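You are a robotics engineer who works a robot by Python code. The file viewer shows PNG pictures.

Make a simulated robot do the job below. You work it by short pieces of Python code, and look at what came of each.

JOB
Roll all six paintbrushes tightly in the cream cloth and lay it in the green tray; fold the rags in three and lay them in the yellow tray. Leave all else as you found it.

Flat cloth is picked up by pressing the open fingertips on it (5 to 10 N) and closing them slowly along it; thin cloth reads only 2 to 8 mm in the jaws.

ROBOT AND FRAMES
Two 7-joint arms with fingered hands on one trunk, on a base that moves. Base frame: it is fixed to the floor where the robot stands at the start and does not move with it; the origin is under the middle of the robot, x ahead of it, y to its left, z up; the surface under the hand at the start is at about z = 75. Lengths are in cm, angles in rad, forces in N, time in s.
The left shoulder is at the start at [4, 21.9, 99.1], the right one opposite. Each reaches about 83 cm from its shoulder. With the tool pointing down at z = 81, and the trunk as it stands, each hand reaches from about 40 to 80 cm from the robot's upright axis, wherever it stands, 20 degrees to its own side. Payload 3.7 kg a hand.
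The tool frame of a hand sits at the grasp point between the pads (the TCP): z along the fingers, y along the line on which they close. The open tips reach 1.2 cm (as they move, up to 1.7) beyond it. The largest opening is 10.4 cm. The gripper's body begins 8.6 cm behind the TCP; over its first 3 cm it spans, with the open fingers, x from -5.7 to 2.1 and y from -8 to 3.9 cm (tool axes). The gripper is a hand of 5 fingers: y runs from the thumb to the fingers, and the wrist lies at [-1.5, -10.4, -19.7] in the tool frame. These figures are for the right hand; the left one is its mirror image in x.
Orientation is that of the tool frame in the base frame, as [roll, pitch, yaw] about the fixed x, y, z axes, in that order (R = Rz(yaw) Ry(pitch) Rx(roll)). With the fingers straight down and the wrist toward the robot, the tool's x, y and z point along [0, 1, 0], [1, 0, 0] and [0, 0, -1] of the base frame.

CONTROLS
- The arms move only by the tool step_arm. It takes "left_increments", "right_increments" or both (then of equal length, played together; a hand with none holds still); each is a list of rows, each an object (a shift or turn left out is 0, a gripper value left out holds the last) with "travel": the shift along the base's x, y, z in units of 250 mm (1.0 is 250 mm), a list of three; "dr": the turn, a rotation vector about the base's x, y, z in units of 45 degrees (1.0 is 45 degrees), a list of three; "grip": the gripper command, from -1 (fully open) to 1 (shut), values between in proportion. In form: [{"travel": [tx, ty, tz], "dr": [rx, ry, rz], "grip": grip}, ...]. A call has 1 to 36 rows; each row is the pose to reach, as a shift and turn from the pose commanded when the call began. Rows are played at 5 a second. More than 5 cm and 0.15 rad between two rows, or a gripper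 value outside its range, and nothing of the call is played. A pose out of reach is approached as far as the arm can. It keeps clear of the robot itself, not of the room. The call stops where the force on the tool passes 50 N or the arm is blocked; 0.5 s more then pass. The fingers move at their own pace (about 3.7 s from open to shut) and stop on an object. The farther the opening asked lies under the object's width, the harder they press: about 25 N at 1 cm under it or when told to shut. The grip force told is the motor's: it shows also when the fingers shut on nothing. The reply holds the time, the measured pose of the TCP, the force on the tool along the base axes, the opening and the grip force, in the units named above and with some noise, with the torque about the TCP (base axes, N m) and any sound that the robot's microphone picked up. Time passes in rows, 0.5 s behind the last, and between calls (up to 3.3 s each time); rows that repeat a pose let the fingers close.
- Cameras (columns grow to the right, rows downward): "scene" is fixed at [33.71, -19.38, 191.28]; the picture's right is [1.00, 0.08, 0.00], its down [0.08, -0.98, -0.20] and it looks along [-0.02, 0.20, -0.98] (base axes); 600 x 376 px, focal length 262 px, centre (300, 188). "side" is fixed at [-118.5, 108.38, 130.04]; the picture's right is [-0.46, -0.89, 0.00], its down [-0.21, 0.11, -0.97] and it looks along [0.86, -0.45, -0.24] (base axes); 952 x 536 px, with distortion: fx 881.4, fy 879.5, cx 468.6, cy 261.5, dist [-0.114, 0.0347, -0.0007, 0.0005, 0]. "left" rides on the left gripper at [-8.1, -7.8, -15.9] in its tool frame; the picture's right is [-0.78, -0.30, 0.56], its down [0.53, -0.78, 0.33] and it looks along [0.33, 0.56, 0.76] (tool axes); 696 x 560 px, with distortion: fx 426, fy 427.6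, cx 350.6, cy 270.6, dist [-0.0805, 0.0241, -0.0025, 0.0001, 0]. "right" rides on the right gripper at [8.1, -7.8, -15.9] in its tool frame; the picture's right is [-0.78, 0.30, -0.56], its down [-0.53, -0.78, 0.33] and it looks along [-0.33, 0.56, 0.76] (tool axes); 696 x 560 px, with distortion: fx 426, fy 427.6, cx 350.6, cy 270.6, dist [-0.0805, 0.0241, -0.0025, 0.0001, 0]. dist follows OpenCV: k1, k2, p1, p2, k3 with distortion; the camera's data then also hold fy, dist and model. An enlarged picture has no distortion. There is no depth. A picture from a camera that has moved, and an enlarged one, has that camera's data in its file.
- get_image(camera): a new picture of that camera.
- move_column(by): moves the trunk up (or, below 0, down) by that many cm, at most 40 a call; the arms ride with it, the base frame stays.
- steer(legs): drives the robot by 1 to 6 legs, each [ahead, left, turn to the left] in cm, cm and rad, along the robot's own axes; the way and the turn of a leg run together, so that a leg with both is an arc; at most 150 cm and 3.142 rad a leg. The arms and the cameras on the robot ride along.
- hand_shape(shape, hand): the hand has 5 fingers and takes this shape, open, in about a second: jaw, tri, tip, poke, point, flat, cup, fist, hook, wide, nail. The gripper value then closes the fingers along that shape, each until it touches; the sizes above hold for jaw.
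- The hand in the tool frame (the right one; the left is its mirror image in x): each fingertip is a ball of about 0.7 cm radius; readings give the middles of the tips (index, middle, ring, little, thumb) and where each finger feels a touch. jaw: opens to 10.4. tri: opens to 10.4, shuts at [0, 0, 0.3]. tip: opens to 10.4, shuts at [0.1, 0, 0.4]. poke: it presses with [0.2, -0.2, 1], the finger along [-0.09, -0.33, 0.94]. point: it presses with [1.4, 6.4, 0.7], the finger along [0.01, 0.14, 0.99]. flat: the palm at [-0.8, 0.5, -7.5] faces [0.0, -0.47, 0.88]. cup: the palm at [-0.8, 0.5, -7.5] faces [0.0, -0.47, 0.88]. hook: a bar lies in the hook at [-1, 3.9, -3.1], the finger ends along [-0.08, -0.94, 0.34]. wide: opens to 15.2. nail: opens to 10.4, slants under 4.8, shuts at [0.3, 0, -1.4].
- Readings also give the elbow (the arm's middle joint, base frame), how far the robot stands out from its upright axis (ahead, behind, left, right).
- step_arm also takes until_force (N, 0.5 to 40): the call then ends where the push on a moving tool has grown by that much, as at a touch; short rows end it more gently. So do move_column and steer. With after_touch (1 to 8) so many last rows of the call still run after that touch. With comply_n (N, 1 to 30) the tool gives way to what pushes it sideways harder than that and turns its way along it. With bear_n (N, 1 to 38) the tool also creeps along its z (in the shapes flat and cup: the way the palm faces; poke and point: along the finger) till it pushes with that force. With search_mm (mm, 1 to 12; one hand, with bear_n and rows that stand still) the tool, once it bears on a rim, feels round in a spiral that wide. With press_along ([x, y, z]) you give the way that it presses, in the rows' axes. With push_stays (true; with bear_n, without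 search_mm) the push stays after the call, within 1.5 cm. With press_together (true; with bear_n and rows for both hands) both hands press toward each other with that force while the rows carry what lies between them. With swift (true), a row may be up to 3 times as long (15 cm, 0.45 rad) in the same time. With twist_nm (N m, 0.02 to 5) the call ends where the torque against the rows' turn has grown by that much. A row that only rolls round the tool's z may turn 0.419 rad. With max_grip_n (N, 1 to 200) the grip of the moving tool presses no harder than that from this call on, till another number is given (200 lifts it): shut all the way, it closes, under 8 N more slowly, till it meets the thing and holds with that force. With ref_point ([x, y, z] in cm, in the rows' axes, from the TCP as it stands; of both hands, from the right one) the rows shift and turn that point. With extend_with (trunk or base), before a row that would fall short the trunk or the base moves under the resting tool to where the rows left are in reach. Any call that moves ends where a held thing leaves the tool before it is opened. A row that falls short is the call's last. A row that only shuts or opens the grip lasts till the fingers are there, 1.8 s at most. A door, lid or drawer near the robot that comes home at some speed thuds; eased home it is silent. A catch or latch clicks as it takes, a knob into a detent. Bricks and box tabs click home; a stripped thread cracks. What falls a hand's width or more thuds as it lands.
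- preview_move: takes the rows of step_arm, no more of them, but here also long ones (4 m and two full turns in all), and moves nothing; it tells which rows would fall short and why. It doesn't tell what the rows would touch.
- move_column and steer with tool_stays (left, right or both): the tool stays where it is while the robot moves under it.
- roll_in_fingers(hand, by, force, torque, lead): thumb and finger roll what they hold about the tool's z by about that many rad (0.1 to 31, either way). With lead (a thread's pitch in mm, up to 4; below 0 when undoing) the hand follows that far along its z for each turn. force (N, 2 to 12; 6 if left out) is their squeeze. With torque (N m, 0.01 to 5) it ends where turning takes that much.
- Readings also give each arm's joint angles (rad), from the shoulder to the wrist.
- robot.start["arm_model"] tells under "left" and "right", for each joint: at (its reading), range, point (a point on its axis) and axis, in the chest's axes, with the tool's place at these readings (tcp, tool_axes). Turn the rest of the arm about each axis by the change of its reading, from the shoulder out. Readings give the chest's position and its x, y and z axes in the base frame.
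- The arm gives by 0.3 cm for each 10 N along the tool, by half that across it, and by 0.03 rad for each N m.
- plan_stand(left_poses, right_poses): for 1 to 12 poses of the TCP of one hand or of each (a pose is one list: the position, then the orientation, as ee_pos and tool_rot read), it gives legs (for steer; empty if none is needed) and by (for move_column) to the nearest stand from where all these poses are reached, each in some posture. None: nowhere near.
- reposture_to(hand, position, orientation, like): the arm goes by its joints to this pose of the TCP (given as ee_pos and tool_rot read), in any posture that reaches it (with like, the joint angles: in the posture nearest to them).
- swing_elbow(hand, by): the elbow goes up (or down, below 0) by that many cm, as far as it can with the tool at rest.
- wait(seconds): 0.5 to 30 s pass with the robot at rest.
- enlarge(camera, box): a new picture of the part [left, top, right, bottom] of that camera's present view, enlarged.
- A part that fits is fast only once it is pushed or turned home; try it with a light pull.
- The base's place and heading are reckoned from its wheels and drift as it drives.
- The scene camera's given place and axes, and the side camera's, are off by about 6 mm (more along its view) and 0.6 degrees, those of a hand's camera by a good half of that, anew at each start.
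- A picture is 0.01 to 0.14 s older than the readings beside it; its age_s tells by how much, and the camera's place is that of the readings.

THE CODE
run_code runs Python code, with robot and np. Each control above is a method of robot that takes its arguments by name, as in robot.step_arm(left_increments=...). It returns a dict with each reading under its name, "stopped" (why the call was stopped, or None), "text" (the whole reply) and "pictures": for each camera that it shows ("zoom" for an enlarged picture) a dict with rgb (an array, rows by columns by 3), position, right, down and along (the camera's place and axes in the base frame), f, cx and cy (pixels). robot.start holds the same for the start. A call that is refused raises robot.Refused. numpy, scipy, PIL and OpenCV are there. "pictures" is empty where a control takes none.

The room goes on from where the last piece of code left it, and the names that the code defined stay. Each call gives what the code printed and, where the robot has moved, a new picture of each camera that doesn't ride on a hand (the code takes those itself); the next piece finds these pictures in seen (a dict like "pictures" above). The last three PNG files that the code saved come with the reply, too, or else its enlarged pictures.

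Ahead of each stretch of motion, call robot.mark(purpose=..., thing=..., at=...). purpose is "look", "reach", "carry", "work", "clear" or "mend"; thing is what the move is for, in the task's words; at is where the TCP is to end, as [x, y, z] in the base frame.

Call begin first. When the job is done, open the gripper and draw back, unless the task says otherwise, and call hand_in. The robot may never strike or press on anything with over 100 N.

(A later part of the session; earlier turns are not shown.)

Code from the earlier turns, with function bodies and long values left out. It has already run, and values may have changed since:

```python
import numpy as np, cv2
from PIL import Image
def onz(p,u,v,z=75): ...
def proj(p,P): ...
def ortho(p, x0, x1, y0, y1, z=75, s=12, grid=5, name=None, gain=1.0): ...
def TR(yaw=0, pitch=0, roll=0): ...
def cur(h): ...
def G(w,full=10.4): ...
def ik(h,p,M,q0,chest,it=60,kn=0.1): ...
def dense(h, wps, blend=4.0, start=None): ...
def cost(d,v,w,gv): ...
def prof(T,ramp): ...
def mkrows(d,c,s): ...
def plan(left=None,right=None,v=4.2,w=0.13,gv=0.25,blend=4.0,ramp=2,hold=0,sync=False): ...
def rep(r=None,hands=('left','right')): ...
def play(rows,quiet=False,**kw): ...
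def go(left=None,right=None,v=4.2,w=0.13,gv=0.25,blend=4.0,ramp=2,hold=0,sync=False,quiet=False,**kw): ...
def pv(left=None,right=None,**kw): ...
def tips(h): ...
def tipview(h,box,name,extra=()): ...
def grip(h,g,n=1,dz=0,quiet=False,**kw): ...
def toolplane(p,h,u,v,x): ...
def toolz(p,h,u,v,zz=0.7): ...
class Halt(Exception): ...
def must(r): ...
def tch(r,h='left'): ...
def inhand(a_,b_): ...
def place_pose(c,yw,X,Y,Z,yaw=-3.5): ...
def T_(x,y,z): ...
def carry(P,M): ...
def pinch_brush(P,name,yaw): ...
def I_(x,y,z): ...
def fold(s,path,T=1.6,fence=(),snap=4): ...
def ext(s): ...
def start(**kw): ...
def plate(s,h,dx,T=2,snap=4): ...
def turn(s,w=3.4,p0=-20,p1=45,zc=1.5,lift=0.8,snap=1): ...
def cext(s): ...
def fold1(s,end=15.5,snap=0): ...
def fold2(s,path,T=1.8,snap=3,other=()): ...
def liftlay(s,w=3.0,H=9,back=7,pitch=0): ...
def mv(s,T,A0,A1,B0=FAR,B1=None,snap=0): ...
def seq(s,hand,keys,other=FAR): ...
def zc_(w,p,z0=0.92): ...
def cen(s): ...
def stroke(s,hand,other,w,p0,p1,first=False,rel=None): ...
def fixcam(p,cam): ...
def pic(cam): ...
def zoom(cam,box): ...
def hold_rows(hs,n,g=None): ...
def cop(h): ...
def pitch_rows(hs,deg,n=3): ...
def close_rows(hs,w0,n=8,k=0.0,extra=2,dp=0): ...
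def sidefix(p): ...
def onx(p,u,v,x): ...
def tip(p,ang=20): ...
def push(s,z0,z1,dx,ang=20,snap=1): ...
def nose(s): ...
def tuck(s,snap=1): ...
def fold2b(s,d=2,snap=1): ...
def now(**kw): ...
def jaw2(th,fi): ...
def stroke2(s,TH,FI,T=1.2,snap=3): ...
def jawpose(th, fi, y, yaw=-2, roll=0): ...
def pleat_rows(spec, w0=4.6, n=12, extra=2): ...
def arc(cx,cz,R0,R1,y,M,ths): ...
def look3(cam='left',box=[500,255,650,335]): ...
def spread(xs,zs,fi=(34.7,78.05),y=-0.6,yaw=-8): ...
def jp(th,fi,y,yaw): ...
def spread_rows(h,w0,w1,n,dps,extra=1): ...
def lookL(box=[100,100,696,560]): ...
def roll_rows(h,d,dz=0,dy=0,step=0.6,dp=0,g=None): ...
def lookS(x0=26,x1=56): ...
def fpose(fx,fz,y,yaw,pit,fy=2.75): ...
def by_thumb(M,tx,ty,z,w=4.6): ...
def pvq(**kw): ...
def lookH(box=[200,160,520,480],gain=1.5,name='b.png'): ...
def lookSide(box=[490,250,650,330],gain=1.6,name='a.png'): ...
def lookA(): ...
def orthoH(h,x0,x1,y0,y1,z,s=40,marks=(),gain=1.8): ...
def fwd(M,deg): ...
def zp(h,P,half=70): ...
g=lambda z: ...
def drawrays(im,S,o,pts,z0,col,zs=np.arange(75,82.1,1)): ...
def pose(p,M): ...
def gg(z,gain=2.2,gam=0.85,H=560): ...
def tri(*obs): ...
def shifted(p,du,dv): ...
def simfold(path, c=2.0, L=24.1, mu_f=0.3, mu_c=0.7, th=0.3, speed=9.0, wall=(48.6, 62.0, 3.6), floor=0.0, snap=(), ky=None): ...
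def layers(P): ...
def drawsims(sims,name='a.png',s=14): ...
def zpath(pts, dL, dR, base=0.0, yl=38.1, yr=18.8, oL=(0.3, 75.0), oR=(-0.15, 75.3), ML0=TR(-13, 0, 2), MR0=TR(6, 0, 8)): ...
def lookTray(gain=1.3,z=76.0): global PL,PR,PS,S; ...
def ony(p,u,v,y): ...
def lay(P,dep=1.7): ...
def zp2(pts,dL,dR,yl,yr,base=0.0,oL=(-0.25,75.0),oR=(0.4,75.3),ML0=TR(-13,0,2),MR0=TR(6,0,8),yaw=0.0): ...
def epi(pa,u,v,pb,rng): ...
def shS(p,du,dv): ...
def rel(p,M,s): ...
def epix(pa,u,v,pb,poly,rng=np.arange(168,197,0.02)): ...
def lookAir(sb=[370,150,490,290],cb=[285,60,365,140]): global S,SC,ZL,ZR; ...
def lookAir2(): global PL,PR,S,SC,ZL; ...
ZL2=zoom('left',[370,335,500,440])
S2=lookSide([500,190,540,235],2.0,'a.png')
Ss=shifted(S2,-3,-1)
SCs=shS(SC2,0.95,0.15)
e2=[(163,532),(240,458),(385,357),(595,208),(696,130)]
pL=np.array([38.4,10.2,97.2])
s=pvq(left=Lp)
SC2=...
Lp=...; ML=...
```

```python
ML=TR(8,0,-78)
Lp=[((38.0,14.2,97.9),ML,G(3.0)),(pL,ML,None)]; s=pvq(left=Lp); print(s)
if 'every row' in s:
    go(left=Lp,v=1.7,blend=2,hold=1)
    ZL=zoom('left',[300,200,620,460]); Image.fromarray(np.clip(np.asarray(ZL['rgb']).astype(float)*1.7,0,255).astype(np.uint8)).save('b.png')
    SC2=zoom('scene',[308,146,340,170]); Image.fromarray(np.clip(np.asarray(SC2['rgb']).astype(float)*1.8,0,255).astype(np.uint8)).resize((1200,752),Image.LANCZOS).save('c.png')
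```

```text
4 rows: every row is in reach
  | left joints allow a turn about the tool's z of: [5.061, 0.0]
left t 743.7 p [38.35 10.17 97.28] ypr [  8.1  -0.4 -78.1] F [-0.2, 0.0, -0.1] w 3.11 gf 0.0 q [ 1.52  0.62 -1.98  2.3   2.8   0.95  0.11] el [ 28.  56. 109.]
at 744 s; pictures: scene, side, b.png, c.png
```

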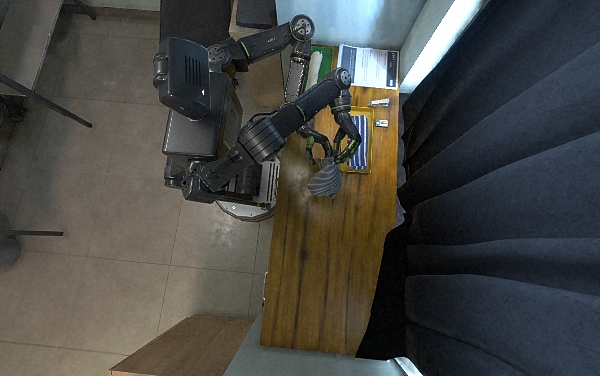

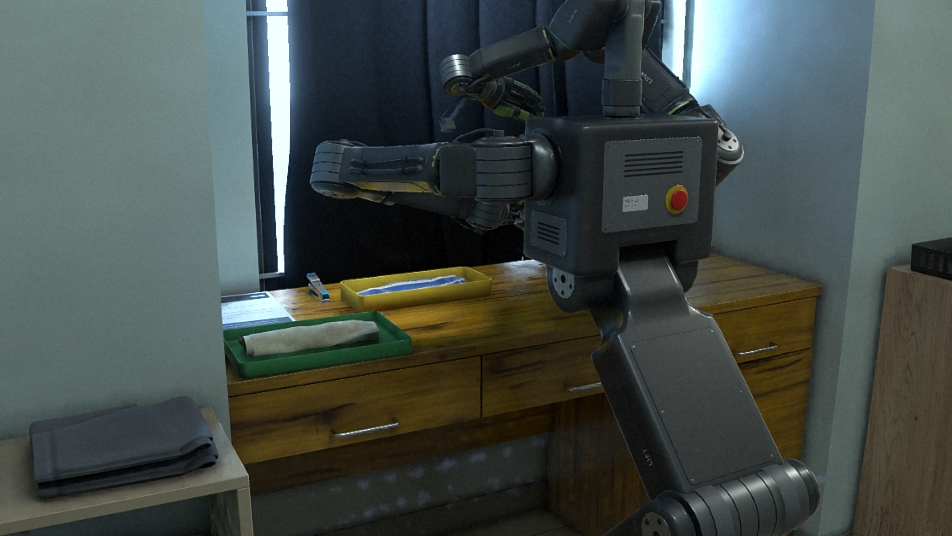

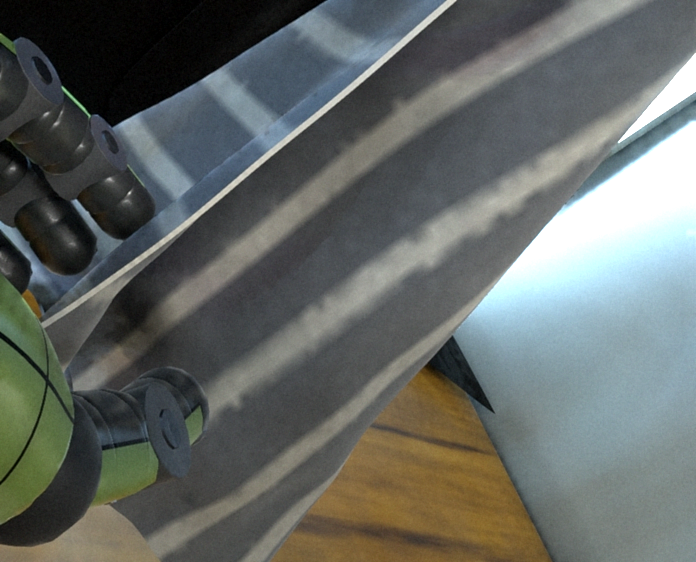

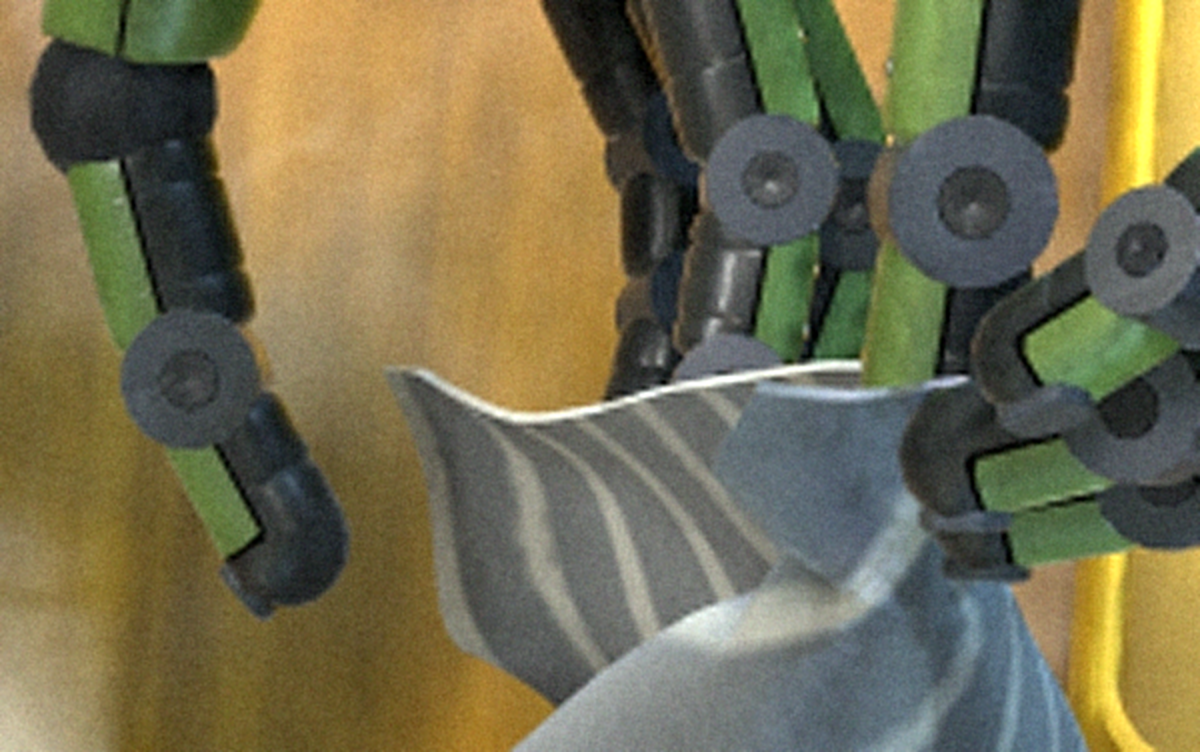

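```python
go(left=[(pL,ML,1.0)],gv=0.25,hold=3,max_grip_n=15)
ZL=zoom('left',[300,200,620,460]); Image.fromarray(np.clip(np.asarray(ZL['rgb']).astype(float)*1.7,0,255).astype(np.uint8)).save('b.png')
Lp=[((42,20,101),TR(-24,0,-74),None),((43.5,30,105),TR(-22,0,-36),None),((44,38,108),TR(-13,0,2),None)]
Rp=[((43,7.5,112.5),TR(-10,0,-40),None),((43,13.5,110),TR(3,0,-10),None),((43.5,19.8,108.2),TR(7,0,8),None)]
s=pvq(left=Lp,right=Rp); print(s)
rows=plan(Lp,Rp,v=3,w=0.12,sync=True); pl,_=cur('left'); pr,_=cur('right')
dd=[round(float(np.linalg.norm(pl+25*np.array(a['travel'])-pr-25*np.array(b['travel']))),1) for a,b in zip(rows['left_increments'],rows['right_increments'])]; print(np.linalg.norm(pl-pr).round(1),dd)
```

```text
| left joints allow a turn about the tool's z of: [5.061, 0.0]
left t 746.6 p [38.43 10.24 97.16] ypr [  8.1   0.1 -78.1] F [0.1, 0.1, 0.1] w 0.0 gf 15.3 q [ 1.51  0.62 -1.98  2.3   2.8   0.94  0.11] el [ 28.  56. 109.]
17 rows: every row is in reach
18.9 [18.6, 18.0, 17.3, 16.9, 16.7, 16.6, 16.6, 16.7, 16.7, 16.9, 17.2, 17.3, 17.4, 17.5, 17.7, 17.9, 18.1, 18.2]
at 747 s; pictures: scene, side, b.png
```

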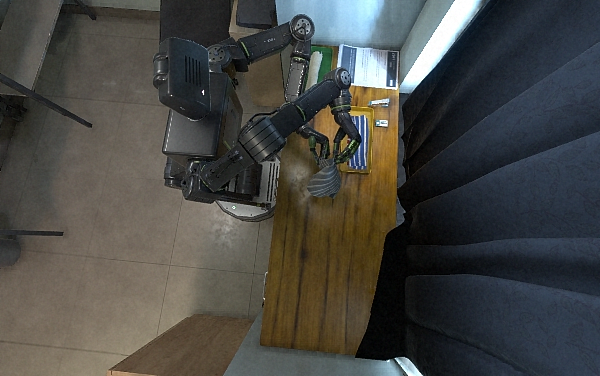

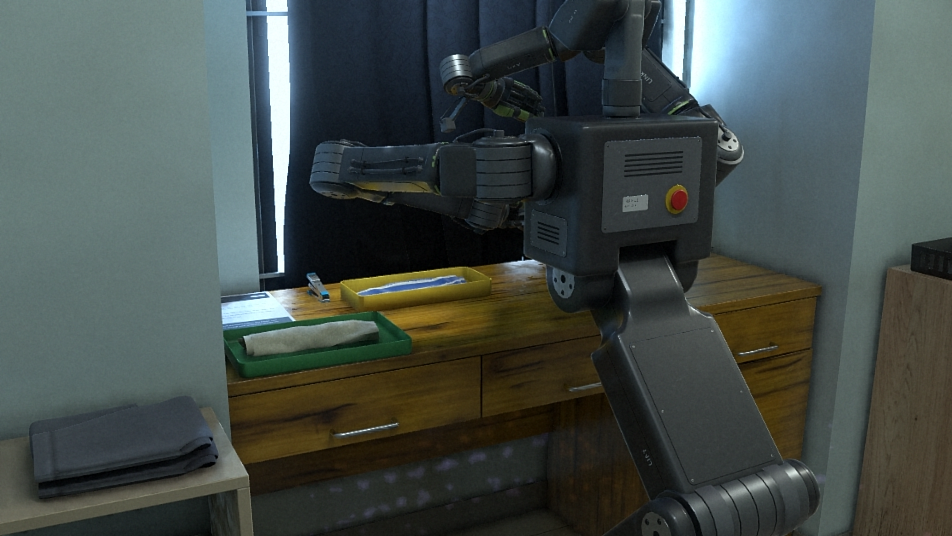

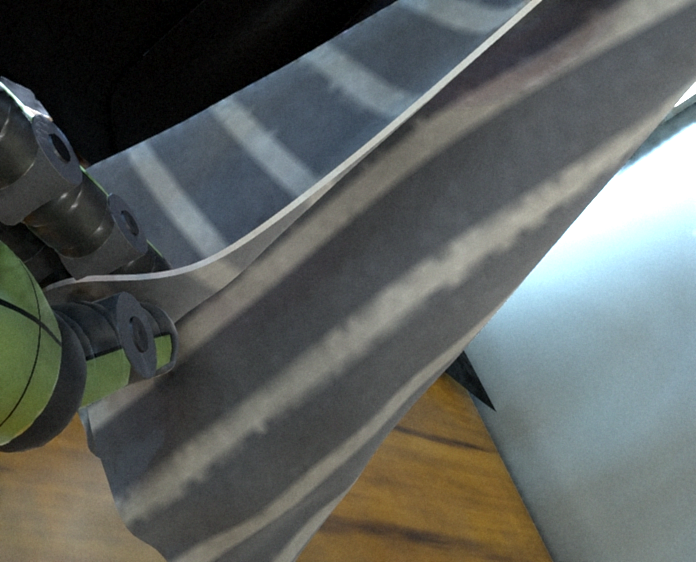

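```python
robot.mark(purpose='work',thing='grey rag, spread between the hands',at=[44,38,108])
go(left=Lp,right=Rp,v=3,w=0.12,sync=True,hold=5)
S=lookSide([370,130,530,300],1.7,'a.png')
PL=pic('left'); PR=pic('right')
Image.fromarray(np.clip(np.hstack([PL['rgb'],PR['rgb']]).astype(float)*1.5,0,255).astype(np.uint8)).save('b.png')
SC=zoom('scene',[290,70,390,170])
Image.fromarray(np.clip(np.asarray(SC['rgb']).astype(float)*1.5,0,255).astype(np.uint8)).resize((1200,752),Image.LANCZOS).save('c.png')
```

```text
| left joints allow a turn about the tool's z of: [2.618, -2.793]
  | right joints allow a turn about the tool's z of: [1.92, -0.873]
left t 751.7 p [ 44.04  38.   108.03] ypr [-13.2   0.1   2. ] F [0.2, -1.0, 0.5] w 0.0 gf 15.0 q [ 2.21  0.98 -1.79  1.98  1.55 -1.28  0.78] el [ 17.  64. 122.]
right t 751.7 p [ 43.51  19.79 108.18] ypr [7.1 0.5 7.9] F [0.3, 0.5, 0.3] w 0.0 gf 14.6 q [ 2.17  0.36 -1.72  1.79 -1.61  1.23 -1.72] el [ 26. -14. 128.]
at 752 s; pictures: scene, side, a.png, b.png, c.png
```

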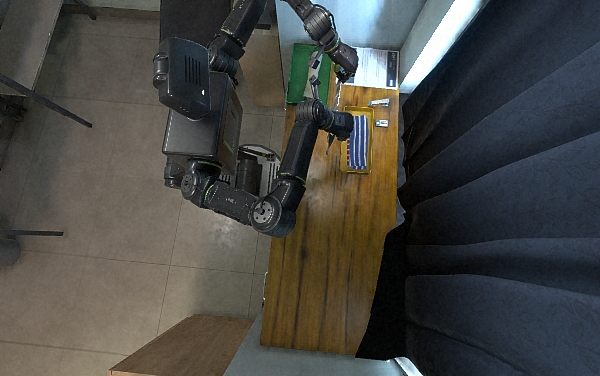

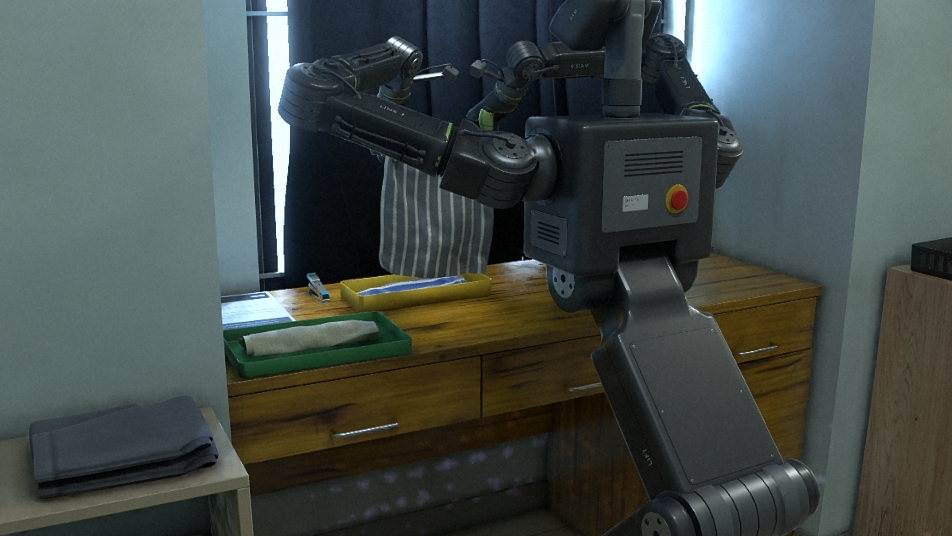

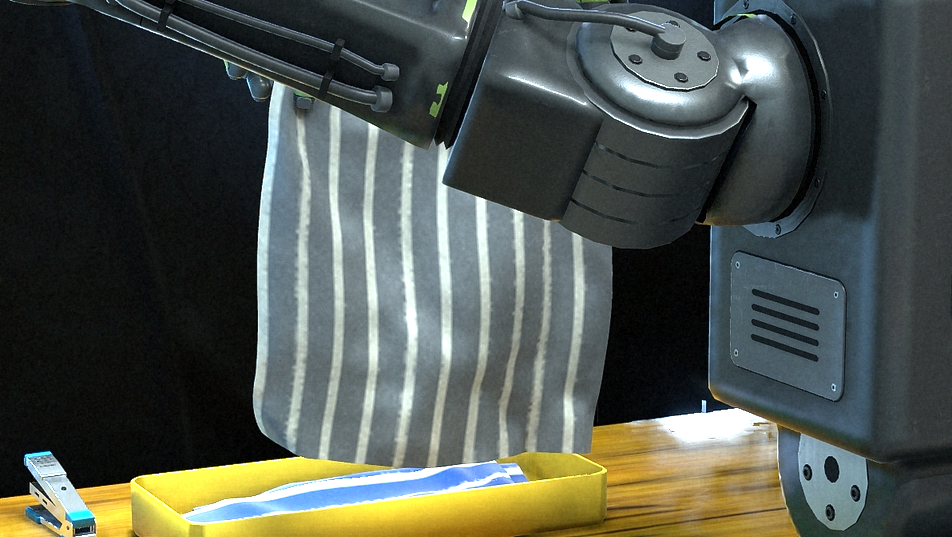

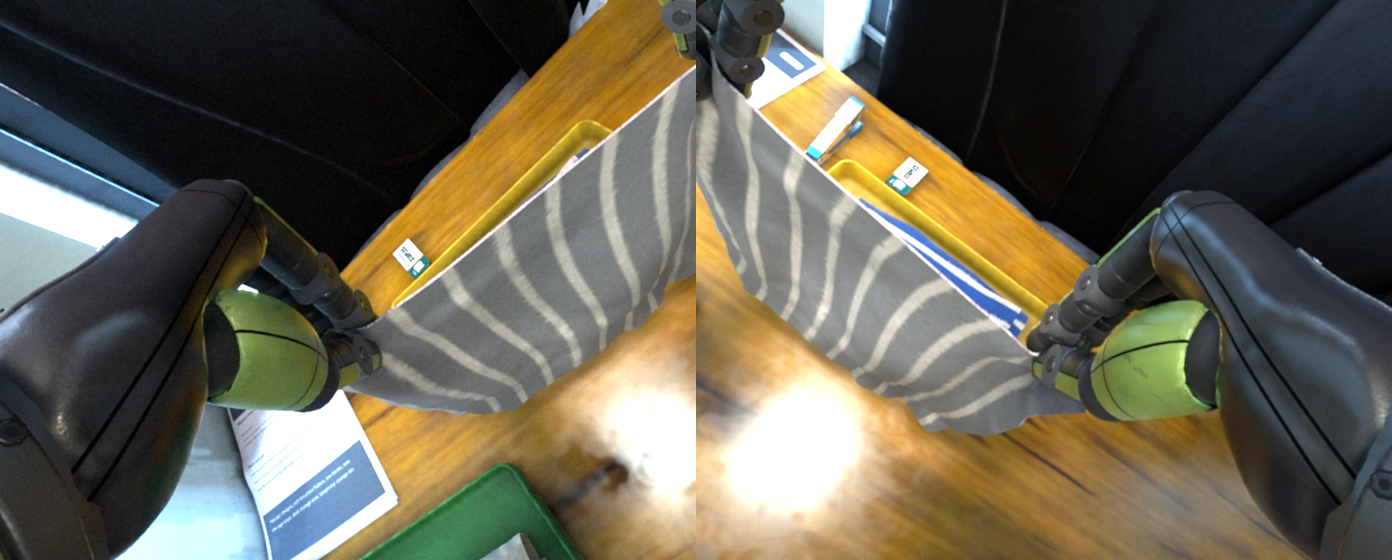

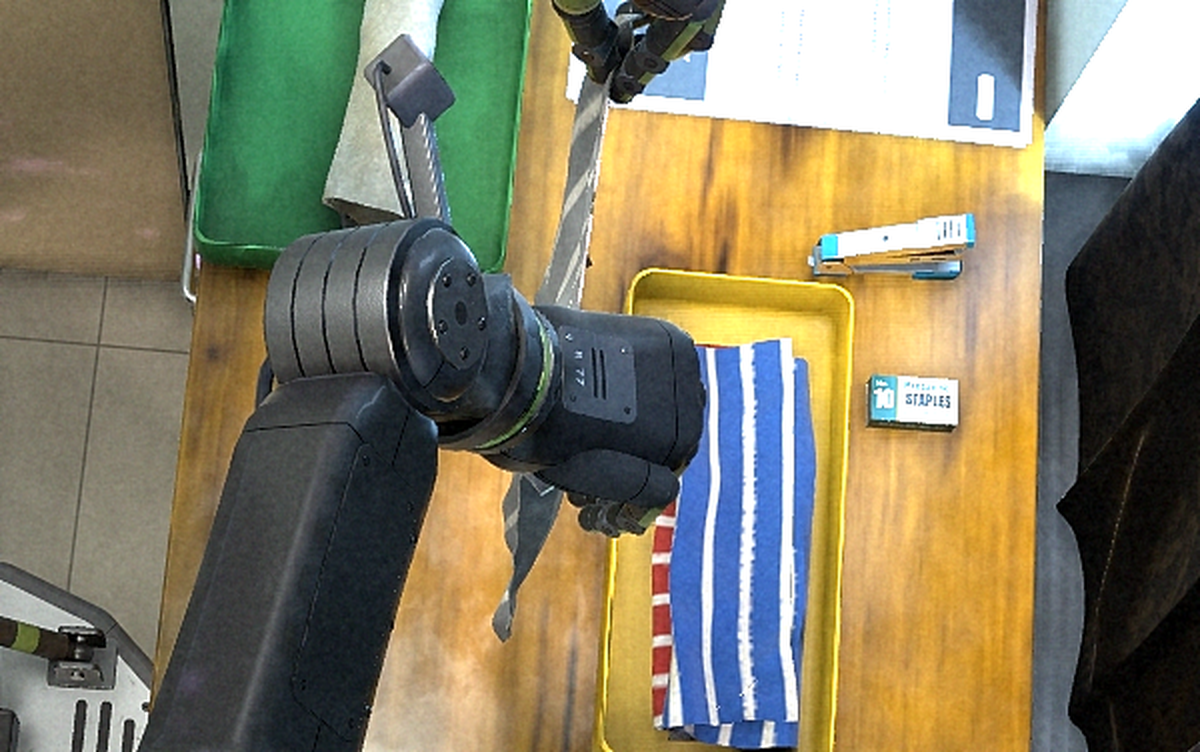

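```python
S2=lookSide([368,235,438,290],2.0,'a.png')
SC2=zoom('scene',[322,95,346,115]); Image.fromarray(np.clip(np.asarray(SC2['rgb']).astype(float)*1.5,0,255).astype(np.uint8)).resize((1200,752),Image.LANCZOS).save('c.png')
ZL=zoom('left',[420,300,620,450]); ZR=zoom('right',[0,200,200,350])
Image.fromarray(np.clip(np.hstack([ZL['rgb'],ZR['rgb']]).astype(float)*1.6,0,255).astype(np.uint8)).save('b.png')
SL=shifted(S,-3,-1); SR=shifted(S,-2,1.5)
print('s2',tri((SL,290,451),(PL,497,411)),'s3',tri((SL,323,459),(PL,525,401)),'s5',tri((SL,399,465),(PL,577,364)),tri((SR,399,465),(PR,136,356)))
print('s7',tri((SR,468,463),(PR,181,394)),'s10',tri((SR,567,452),(PR,224,423)),'D',tri((SR,590,453),(PR,228,433)),tri((SC,252,320),(SR,590,453)))
```

```text
s2 (array([43.45, 39.92, 84.62]), array([0.07, 0.07])) s3 (array([42.8 , 37.71, 83.93]), array([0.08, 0.08])) s5 (array([42.51, 32.35, 82.94]), array([0.07, 0.07])) (array([43.69, 31.11, 82.88]), array([0.91, 0.91]))
s7 (array([43.13, 26.  , 82.63]), array([1.09, 1.09])) s10 (array([42.32, 20.18, 82.99]), array([0.13, 0.13])) D (array([41.62, 19.11, 82.94]), array([0.43, 0.43])) (array([42.54, 18.17, 82.65]), array([0.06, 0.06]))
at 752 s; pictures: a.png, c.png, b.png
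```

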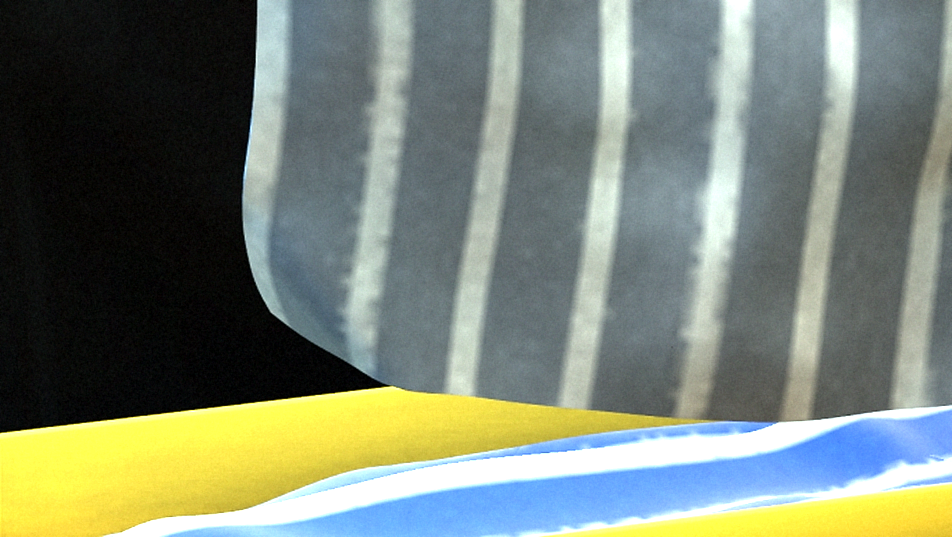

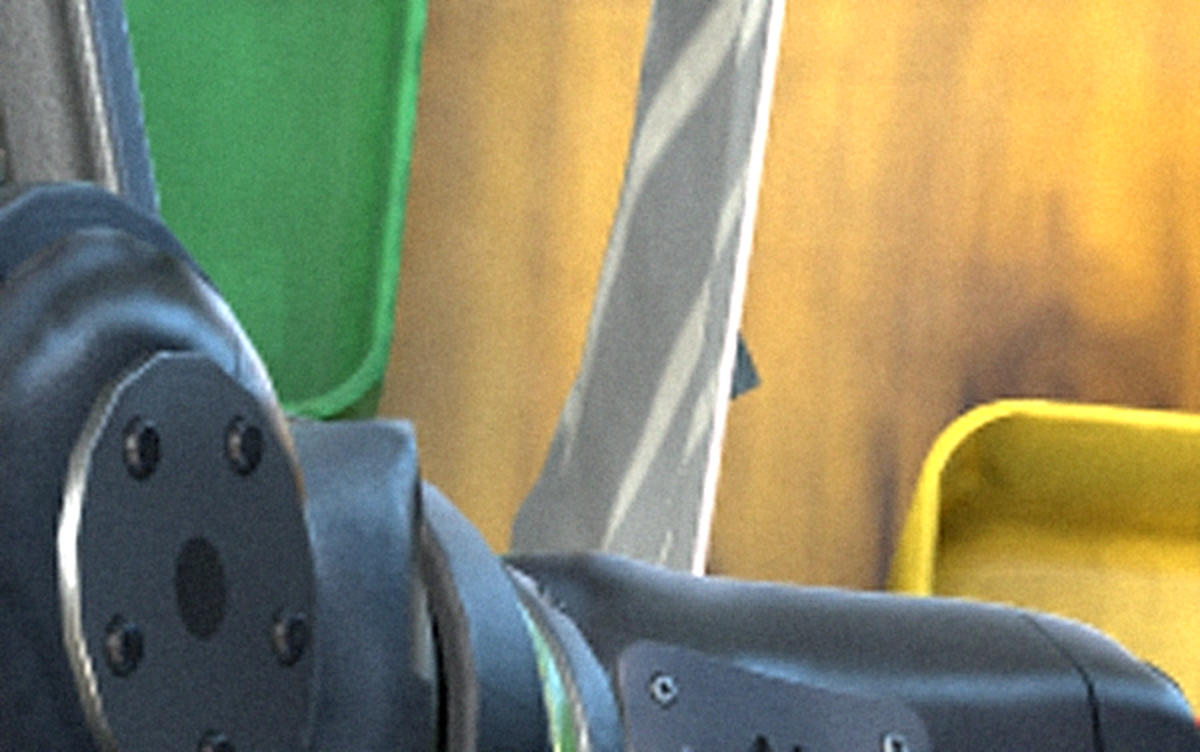

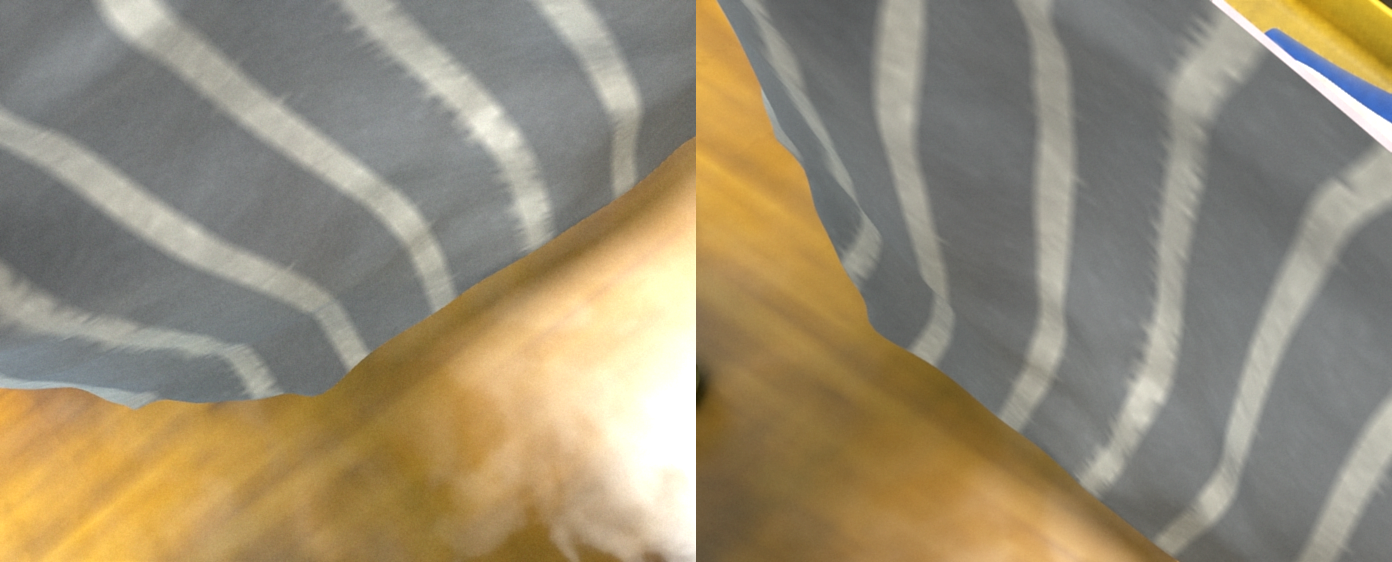

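```python
for n,a,b in [(4,(452,275),(98,153)),(5,(503,232),(150,197)),(6,(554,186),(200,239)),(7,(610,134),(250,282)),(8,(668,86),(297,322))]:
    print(n,tri((PL,*a),(PR,*b)))
for z in (84,85,86): print(onz(SC2,380,191,z))
# stack heights from side + scene
PS=zoom('scene',[325,95,395,185]); S3=lookSide([350,262,480,312],1.3,'a.png')
c=ortho(PS,45,66,10,48,z=77.6,s=24,grid=2,gain=1.1); Image.fromarray(c).save('c.png')
for y,x in ((40.8,59.7),(34,60.1),(28,60.2),(22,60.3),(16.2,60.6)):
    print(y,[proj(shifted(S3,-2.5,0),np.array([x,y,z])).round().tolist() for z in (77,78,79)])
```

```text
4 (array([ 42.7 ,  32.73, 109.74]), array([0.48, 0.48]))
5 (array([ 42.64,  30.34, 109.42]), array([0.47, 0.47]))
6 (array([ 42.6 ,  27.92, 109.13]), array([0.42, 0.42]))
7 (array([ 42.47,  25.35, 108.98]), array([0.34, 0.34]))
8 (array([ 42.38,  22.82, 108.6 ]), array([0.33, 0.33]))
[46.33 41.54 84.  ]
[46.21 40.98 85.  ]
[46.09 40.41 86.  ]
40.8 [[69.0, 298.0], [68.0, 266.0], [67.0, 234.0]]
34 [[269.0, 267.0], [269.0, 236.0], [268.0, 205.0]]
28 [[444.0, 243.0], [444.0, 212.0], [443.0, 182.0]]
22 [[614.0, 220.0], [614.0, 189.0], [614.0, 159.0]]
16.2 [[772.0, 196.0], [772.0, 166.0], [771.0, 136.0]]
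at 752 s; pictures: a.png, c.png
```

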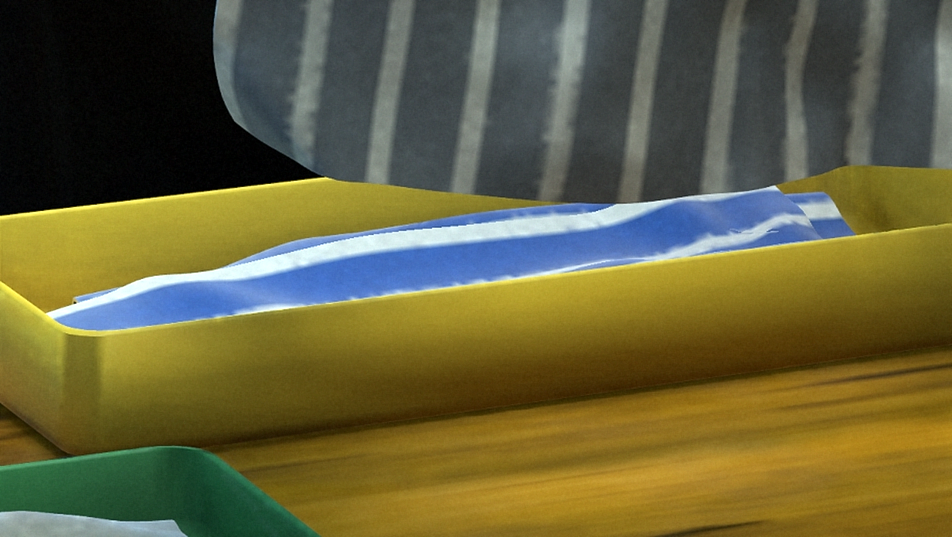

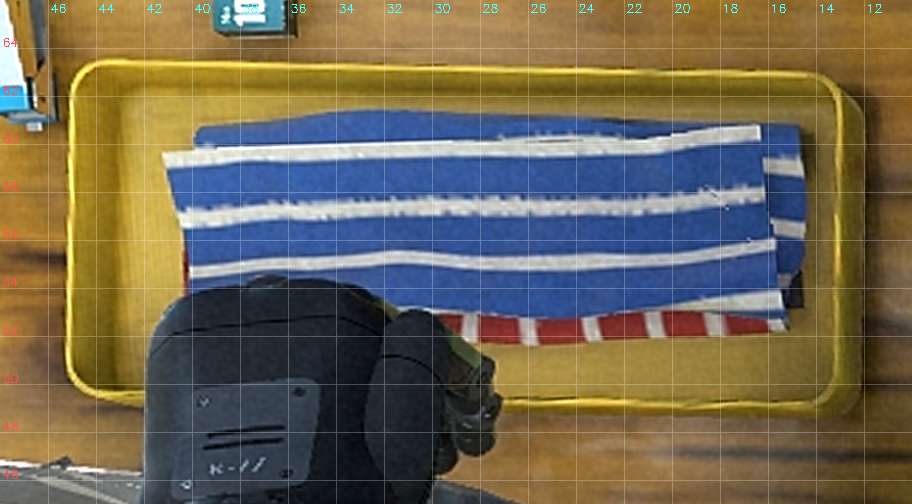

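```python
dL,dR=-0.7,0.55; yl,yr=37.3,19.15; BASE=2.5; MRb=TR(7,0,8)
Lp,Rp=zp2([(55,29,0,1),(61.2,27.4,0,1),(61.2,25.3,0,1)],dL,dR,yl,yr,base=BASE,MR0=MRb)
L2,R2=zp2([(60.7,23.5,0,1),(53.8,16.8,0,1),(54.2,15.2,0,1),(57.8,13.6,0,1),(63.6,7.7,0,0.7),(63.5,6.5,0,0.6),(60,5,-5,0.3),(56.4,2.6,-14,0)],dL,dR,yl,yr,base=BASE,MR0=MRb)
s=pvq(left=Lp+L2,right=Rp+R2); print(s)
if 'every row' in s:
    robot.mark(purpose='carry',thing='grey rag to the yellow tray',at=Lp[-1][0].round(1).tolist())
    go(left=Lp,right=Rp,v=2.0,sync=True,hold=5,blend=2)
    lookTray(z=78.0)
```

```text
16 rows: every row is in reach
  | left joints allow a turn about the tool's z of: [1.047, -1.745]
  | right joints allow a turn about the tool's z of: [0.873, -0.524]
left t 755.5 p [ 60.94  37.3  102.04] ypr [-12.8  -0.3   1.9] F [0.2, -0.7, 0.5] w 0.0 gf 15.0 q [ 1.93  0.65 -1.82  1.32  1.53 -1.04  0.5 ] el [ 26.  56. 120.]
right t 755.5 p [ 61.58  19.1  103.61] ypr [ 6.9 -0.3  7.9] F [0.3, 0.0, 0.5] w 0.0 gf 15.1 q [ 1.89  0.15 -1.75  1.04 -1.62  1.07 -2.25] el [ 31.  -8. 121.]
at 756 s; pictures: scene, side, a.png, c.png, b.png
```

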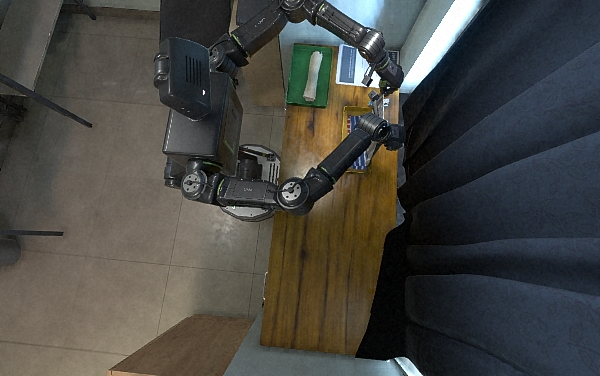

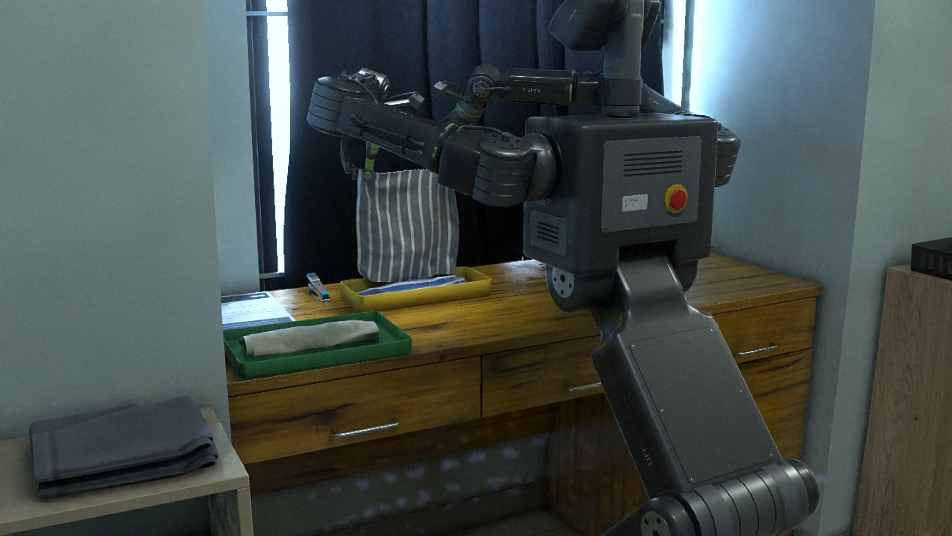

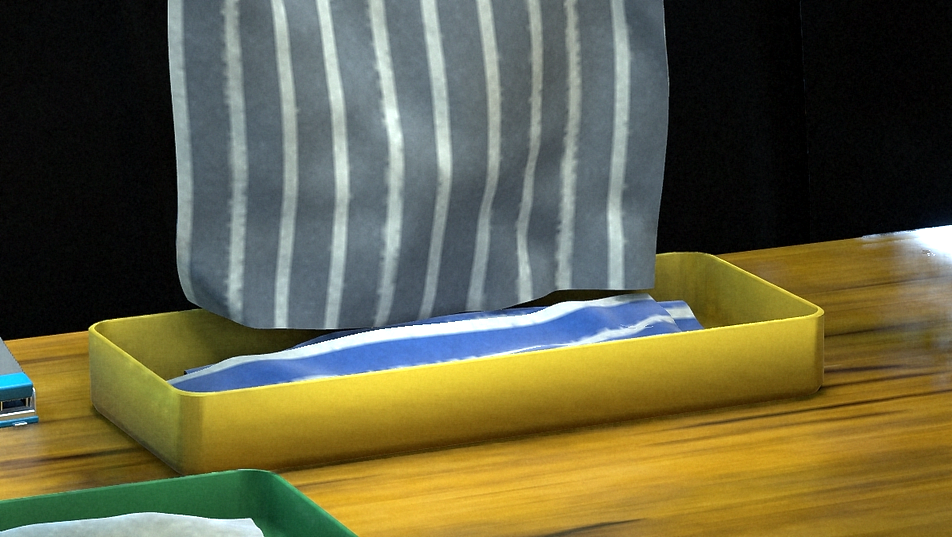

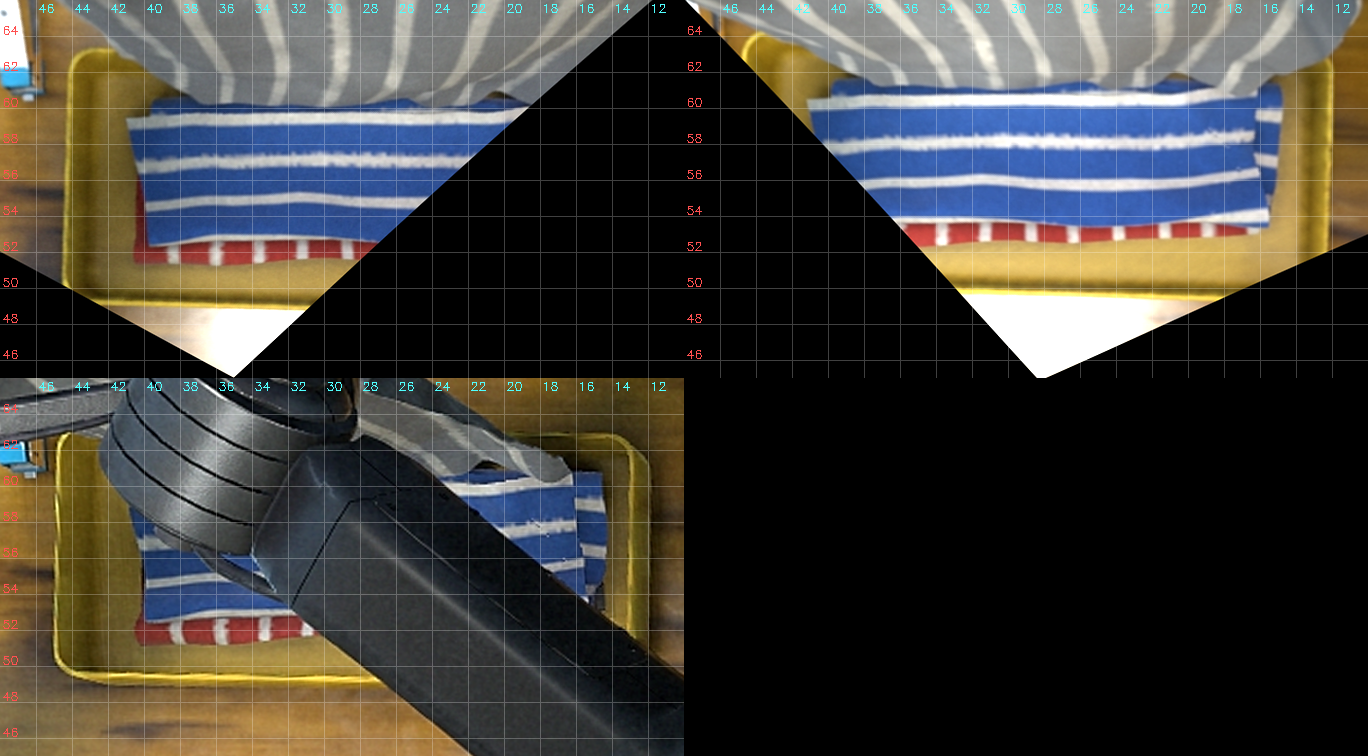

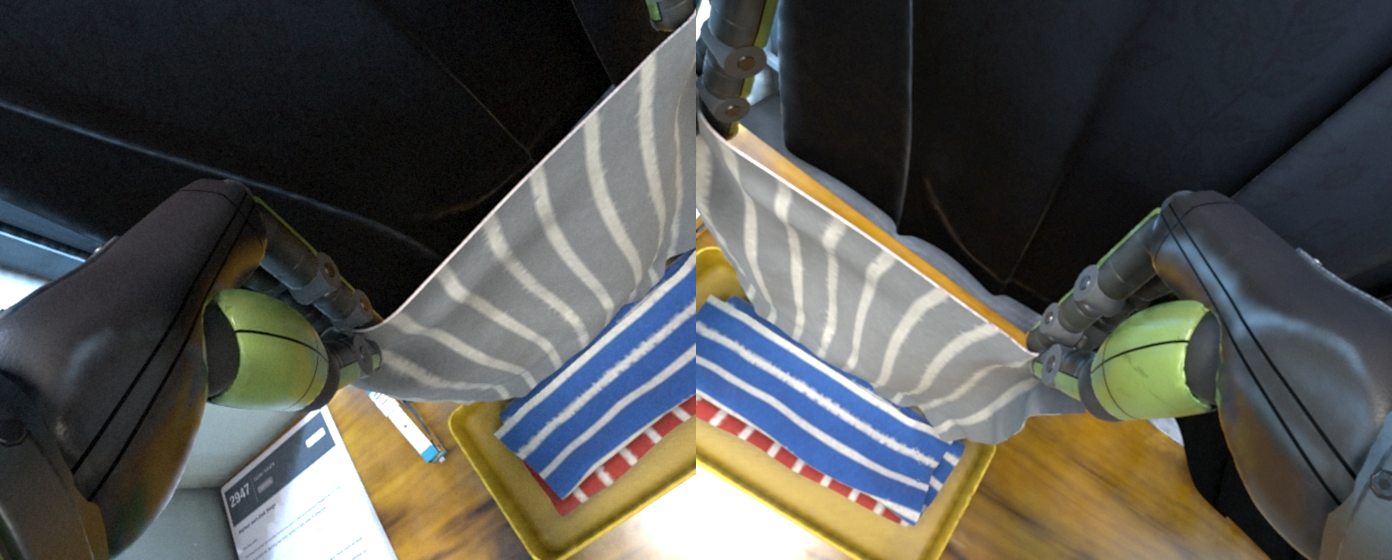

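```python
ZL=zoom('left',[470,220,696,410]); ZR=zoom('right',[40,250,300,460])
Image.fromarray(np.clip(np.hstack([ZL['rgb'],ZR['rgb']]).astype(float)*1.5,0,255).astype(np.uint8)).save('b.png')
S2=lookSide([355,240,465,295],1.5,'a.png')
```

```text
at 757 s; pictures: b.png, a.png
```

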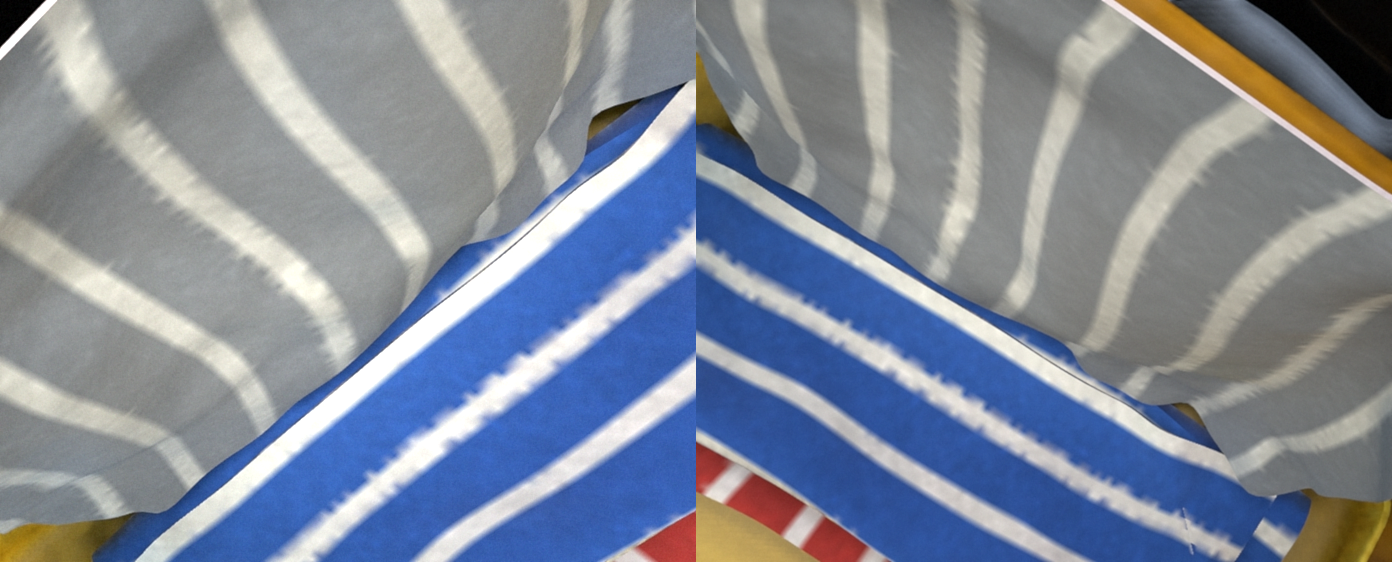

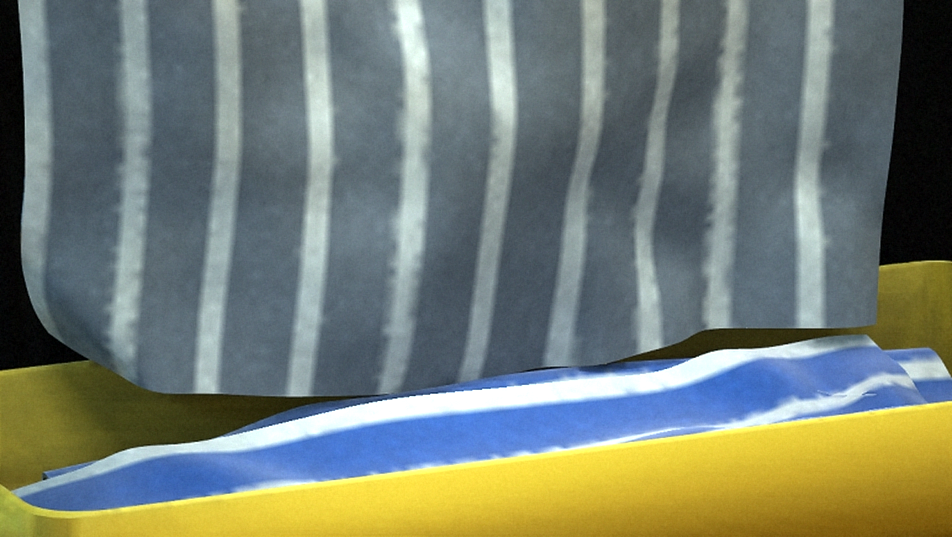

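```python
rng=np.arange(190,215,0.02)
SL=shifted(S2,-3,-1); SR=shifted(S2,-2,1.5)
s3L=[(195,478),(178,445),(150,430),(80,410),(0,380)]; s5L=[(342,358),(325,312),(290,275),(200,200),(100,110),(65,30)]
s7R=[(392,352),(412,320),(425,265),(455,205),(490,150)]; s10R=[(540,468),(570,450),(620,443),(696,405)]; s8R=[(432,392),(450,372),(490,362),(515,335),(560,265)]
for n,sp,pa,pb,poly in [(3,[(206,390),(210,330),(218,270),(226,180),(228,60)],SL,ZL,s3L),(5,[(392,390),(402,330),(410,260),(414,170),(413,50)],SL,ZL,s5L),(7,[(558,362),(568,300),(576,230),(588,150),(594,40)],SR,ZR,s7R),(10,[(810,325),(812,260),(808,190),(814,120),(820,30)],SR,ZR,s10R)]:
    print(n,[(epix(pa,*a,pb,poly,rng)[0].round(1).tolist()) for a in sp])
```

```text
3 [[61.5, 35.2, 77.8], [61.4, 35.1, 79.5], [61.0, 35.0, 81.2], [60.7, 34.9, 83.7], [60.4, 34.9, 86.9]]
5 [[63.3, 29.1, 76.6], [62.4, 29.2, 78.6], [61.5, 29.3, 80.7], [60.9, 29.4, 83.3], [60.6, 29.5, 86.6]]
7 [[62.5, 24.8, 77.7], [61.9, 24.8, 79.6], [61.4, 24.8, 81.6], [60.6, 24.7, 84.0], [60.2, 24.7, 87.0]]
10 [[60.9, 18.0, 78.3], [61.6, 17.5, 79.9], [61.2, 17.9, 82.0], [61.1, 17.7, 84.0], [61.0, 17.6, 86.5]]
at 757 s; pictures: none, as the robot has not moved
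```

```python
Lp,Rp=zp2([(59.9,25.1,0,1),(59.0,24.2,0,1),(52.6,17.4,0,1)],dL,dR,yl,yr,base=BASE,MR0=MRb)
print(pvq(left=Lp,right=Rp))
robot.mark(purpose='work',thing='grey rag, folded in three into the yellow tray',at=Lp[-1][0].round(1).tolist())
go(left=Lp,right=Rp,v=1.2,sync=True,hold=1,blend=0.8)
lookTray(z=77.6)
```

```text
5 rows: every row is in reach
  | left joints allow a turn about the tool's z of: [2.269, -2.793]
  | right joints allow a turn about the tool's z of: [1.745, -0.698]
left t 759.7 p [52.28 37.25 94.22] ypr [-13.2   0.5   2. ] F [0.1, -0.4, 0.6] w 0.0 gf 14.8 q [ 1.91  0.86 -1.92  1.79  1.28 -0.97  0.83] el [ 22.  62. 118.]
right t 759.7 p [52.99 19.11 95.73] ypr [7.  0.3 7.9] F [0.3, 0.1, 0.5] w 0.0 gf 14.5 q [ 1.89  0.3  -1.88  1.57 -1.85  1.   -1.8 ] el [ 30. -12. 120.]
at 760 s; pictures: scene, side, a.png, c.png, b.png
```

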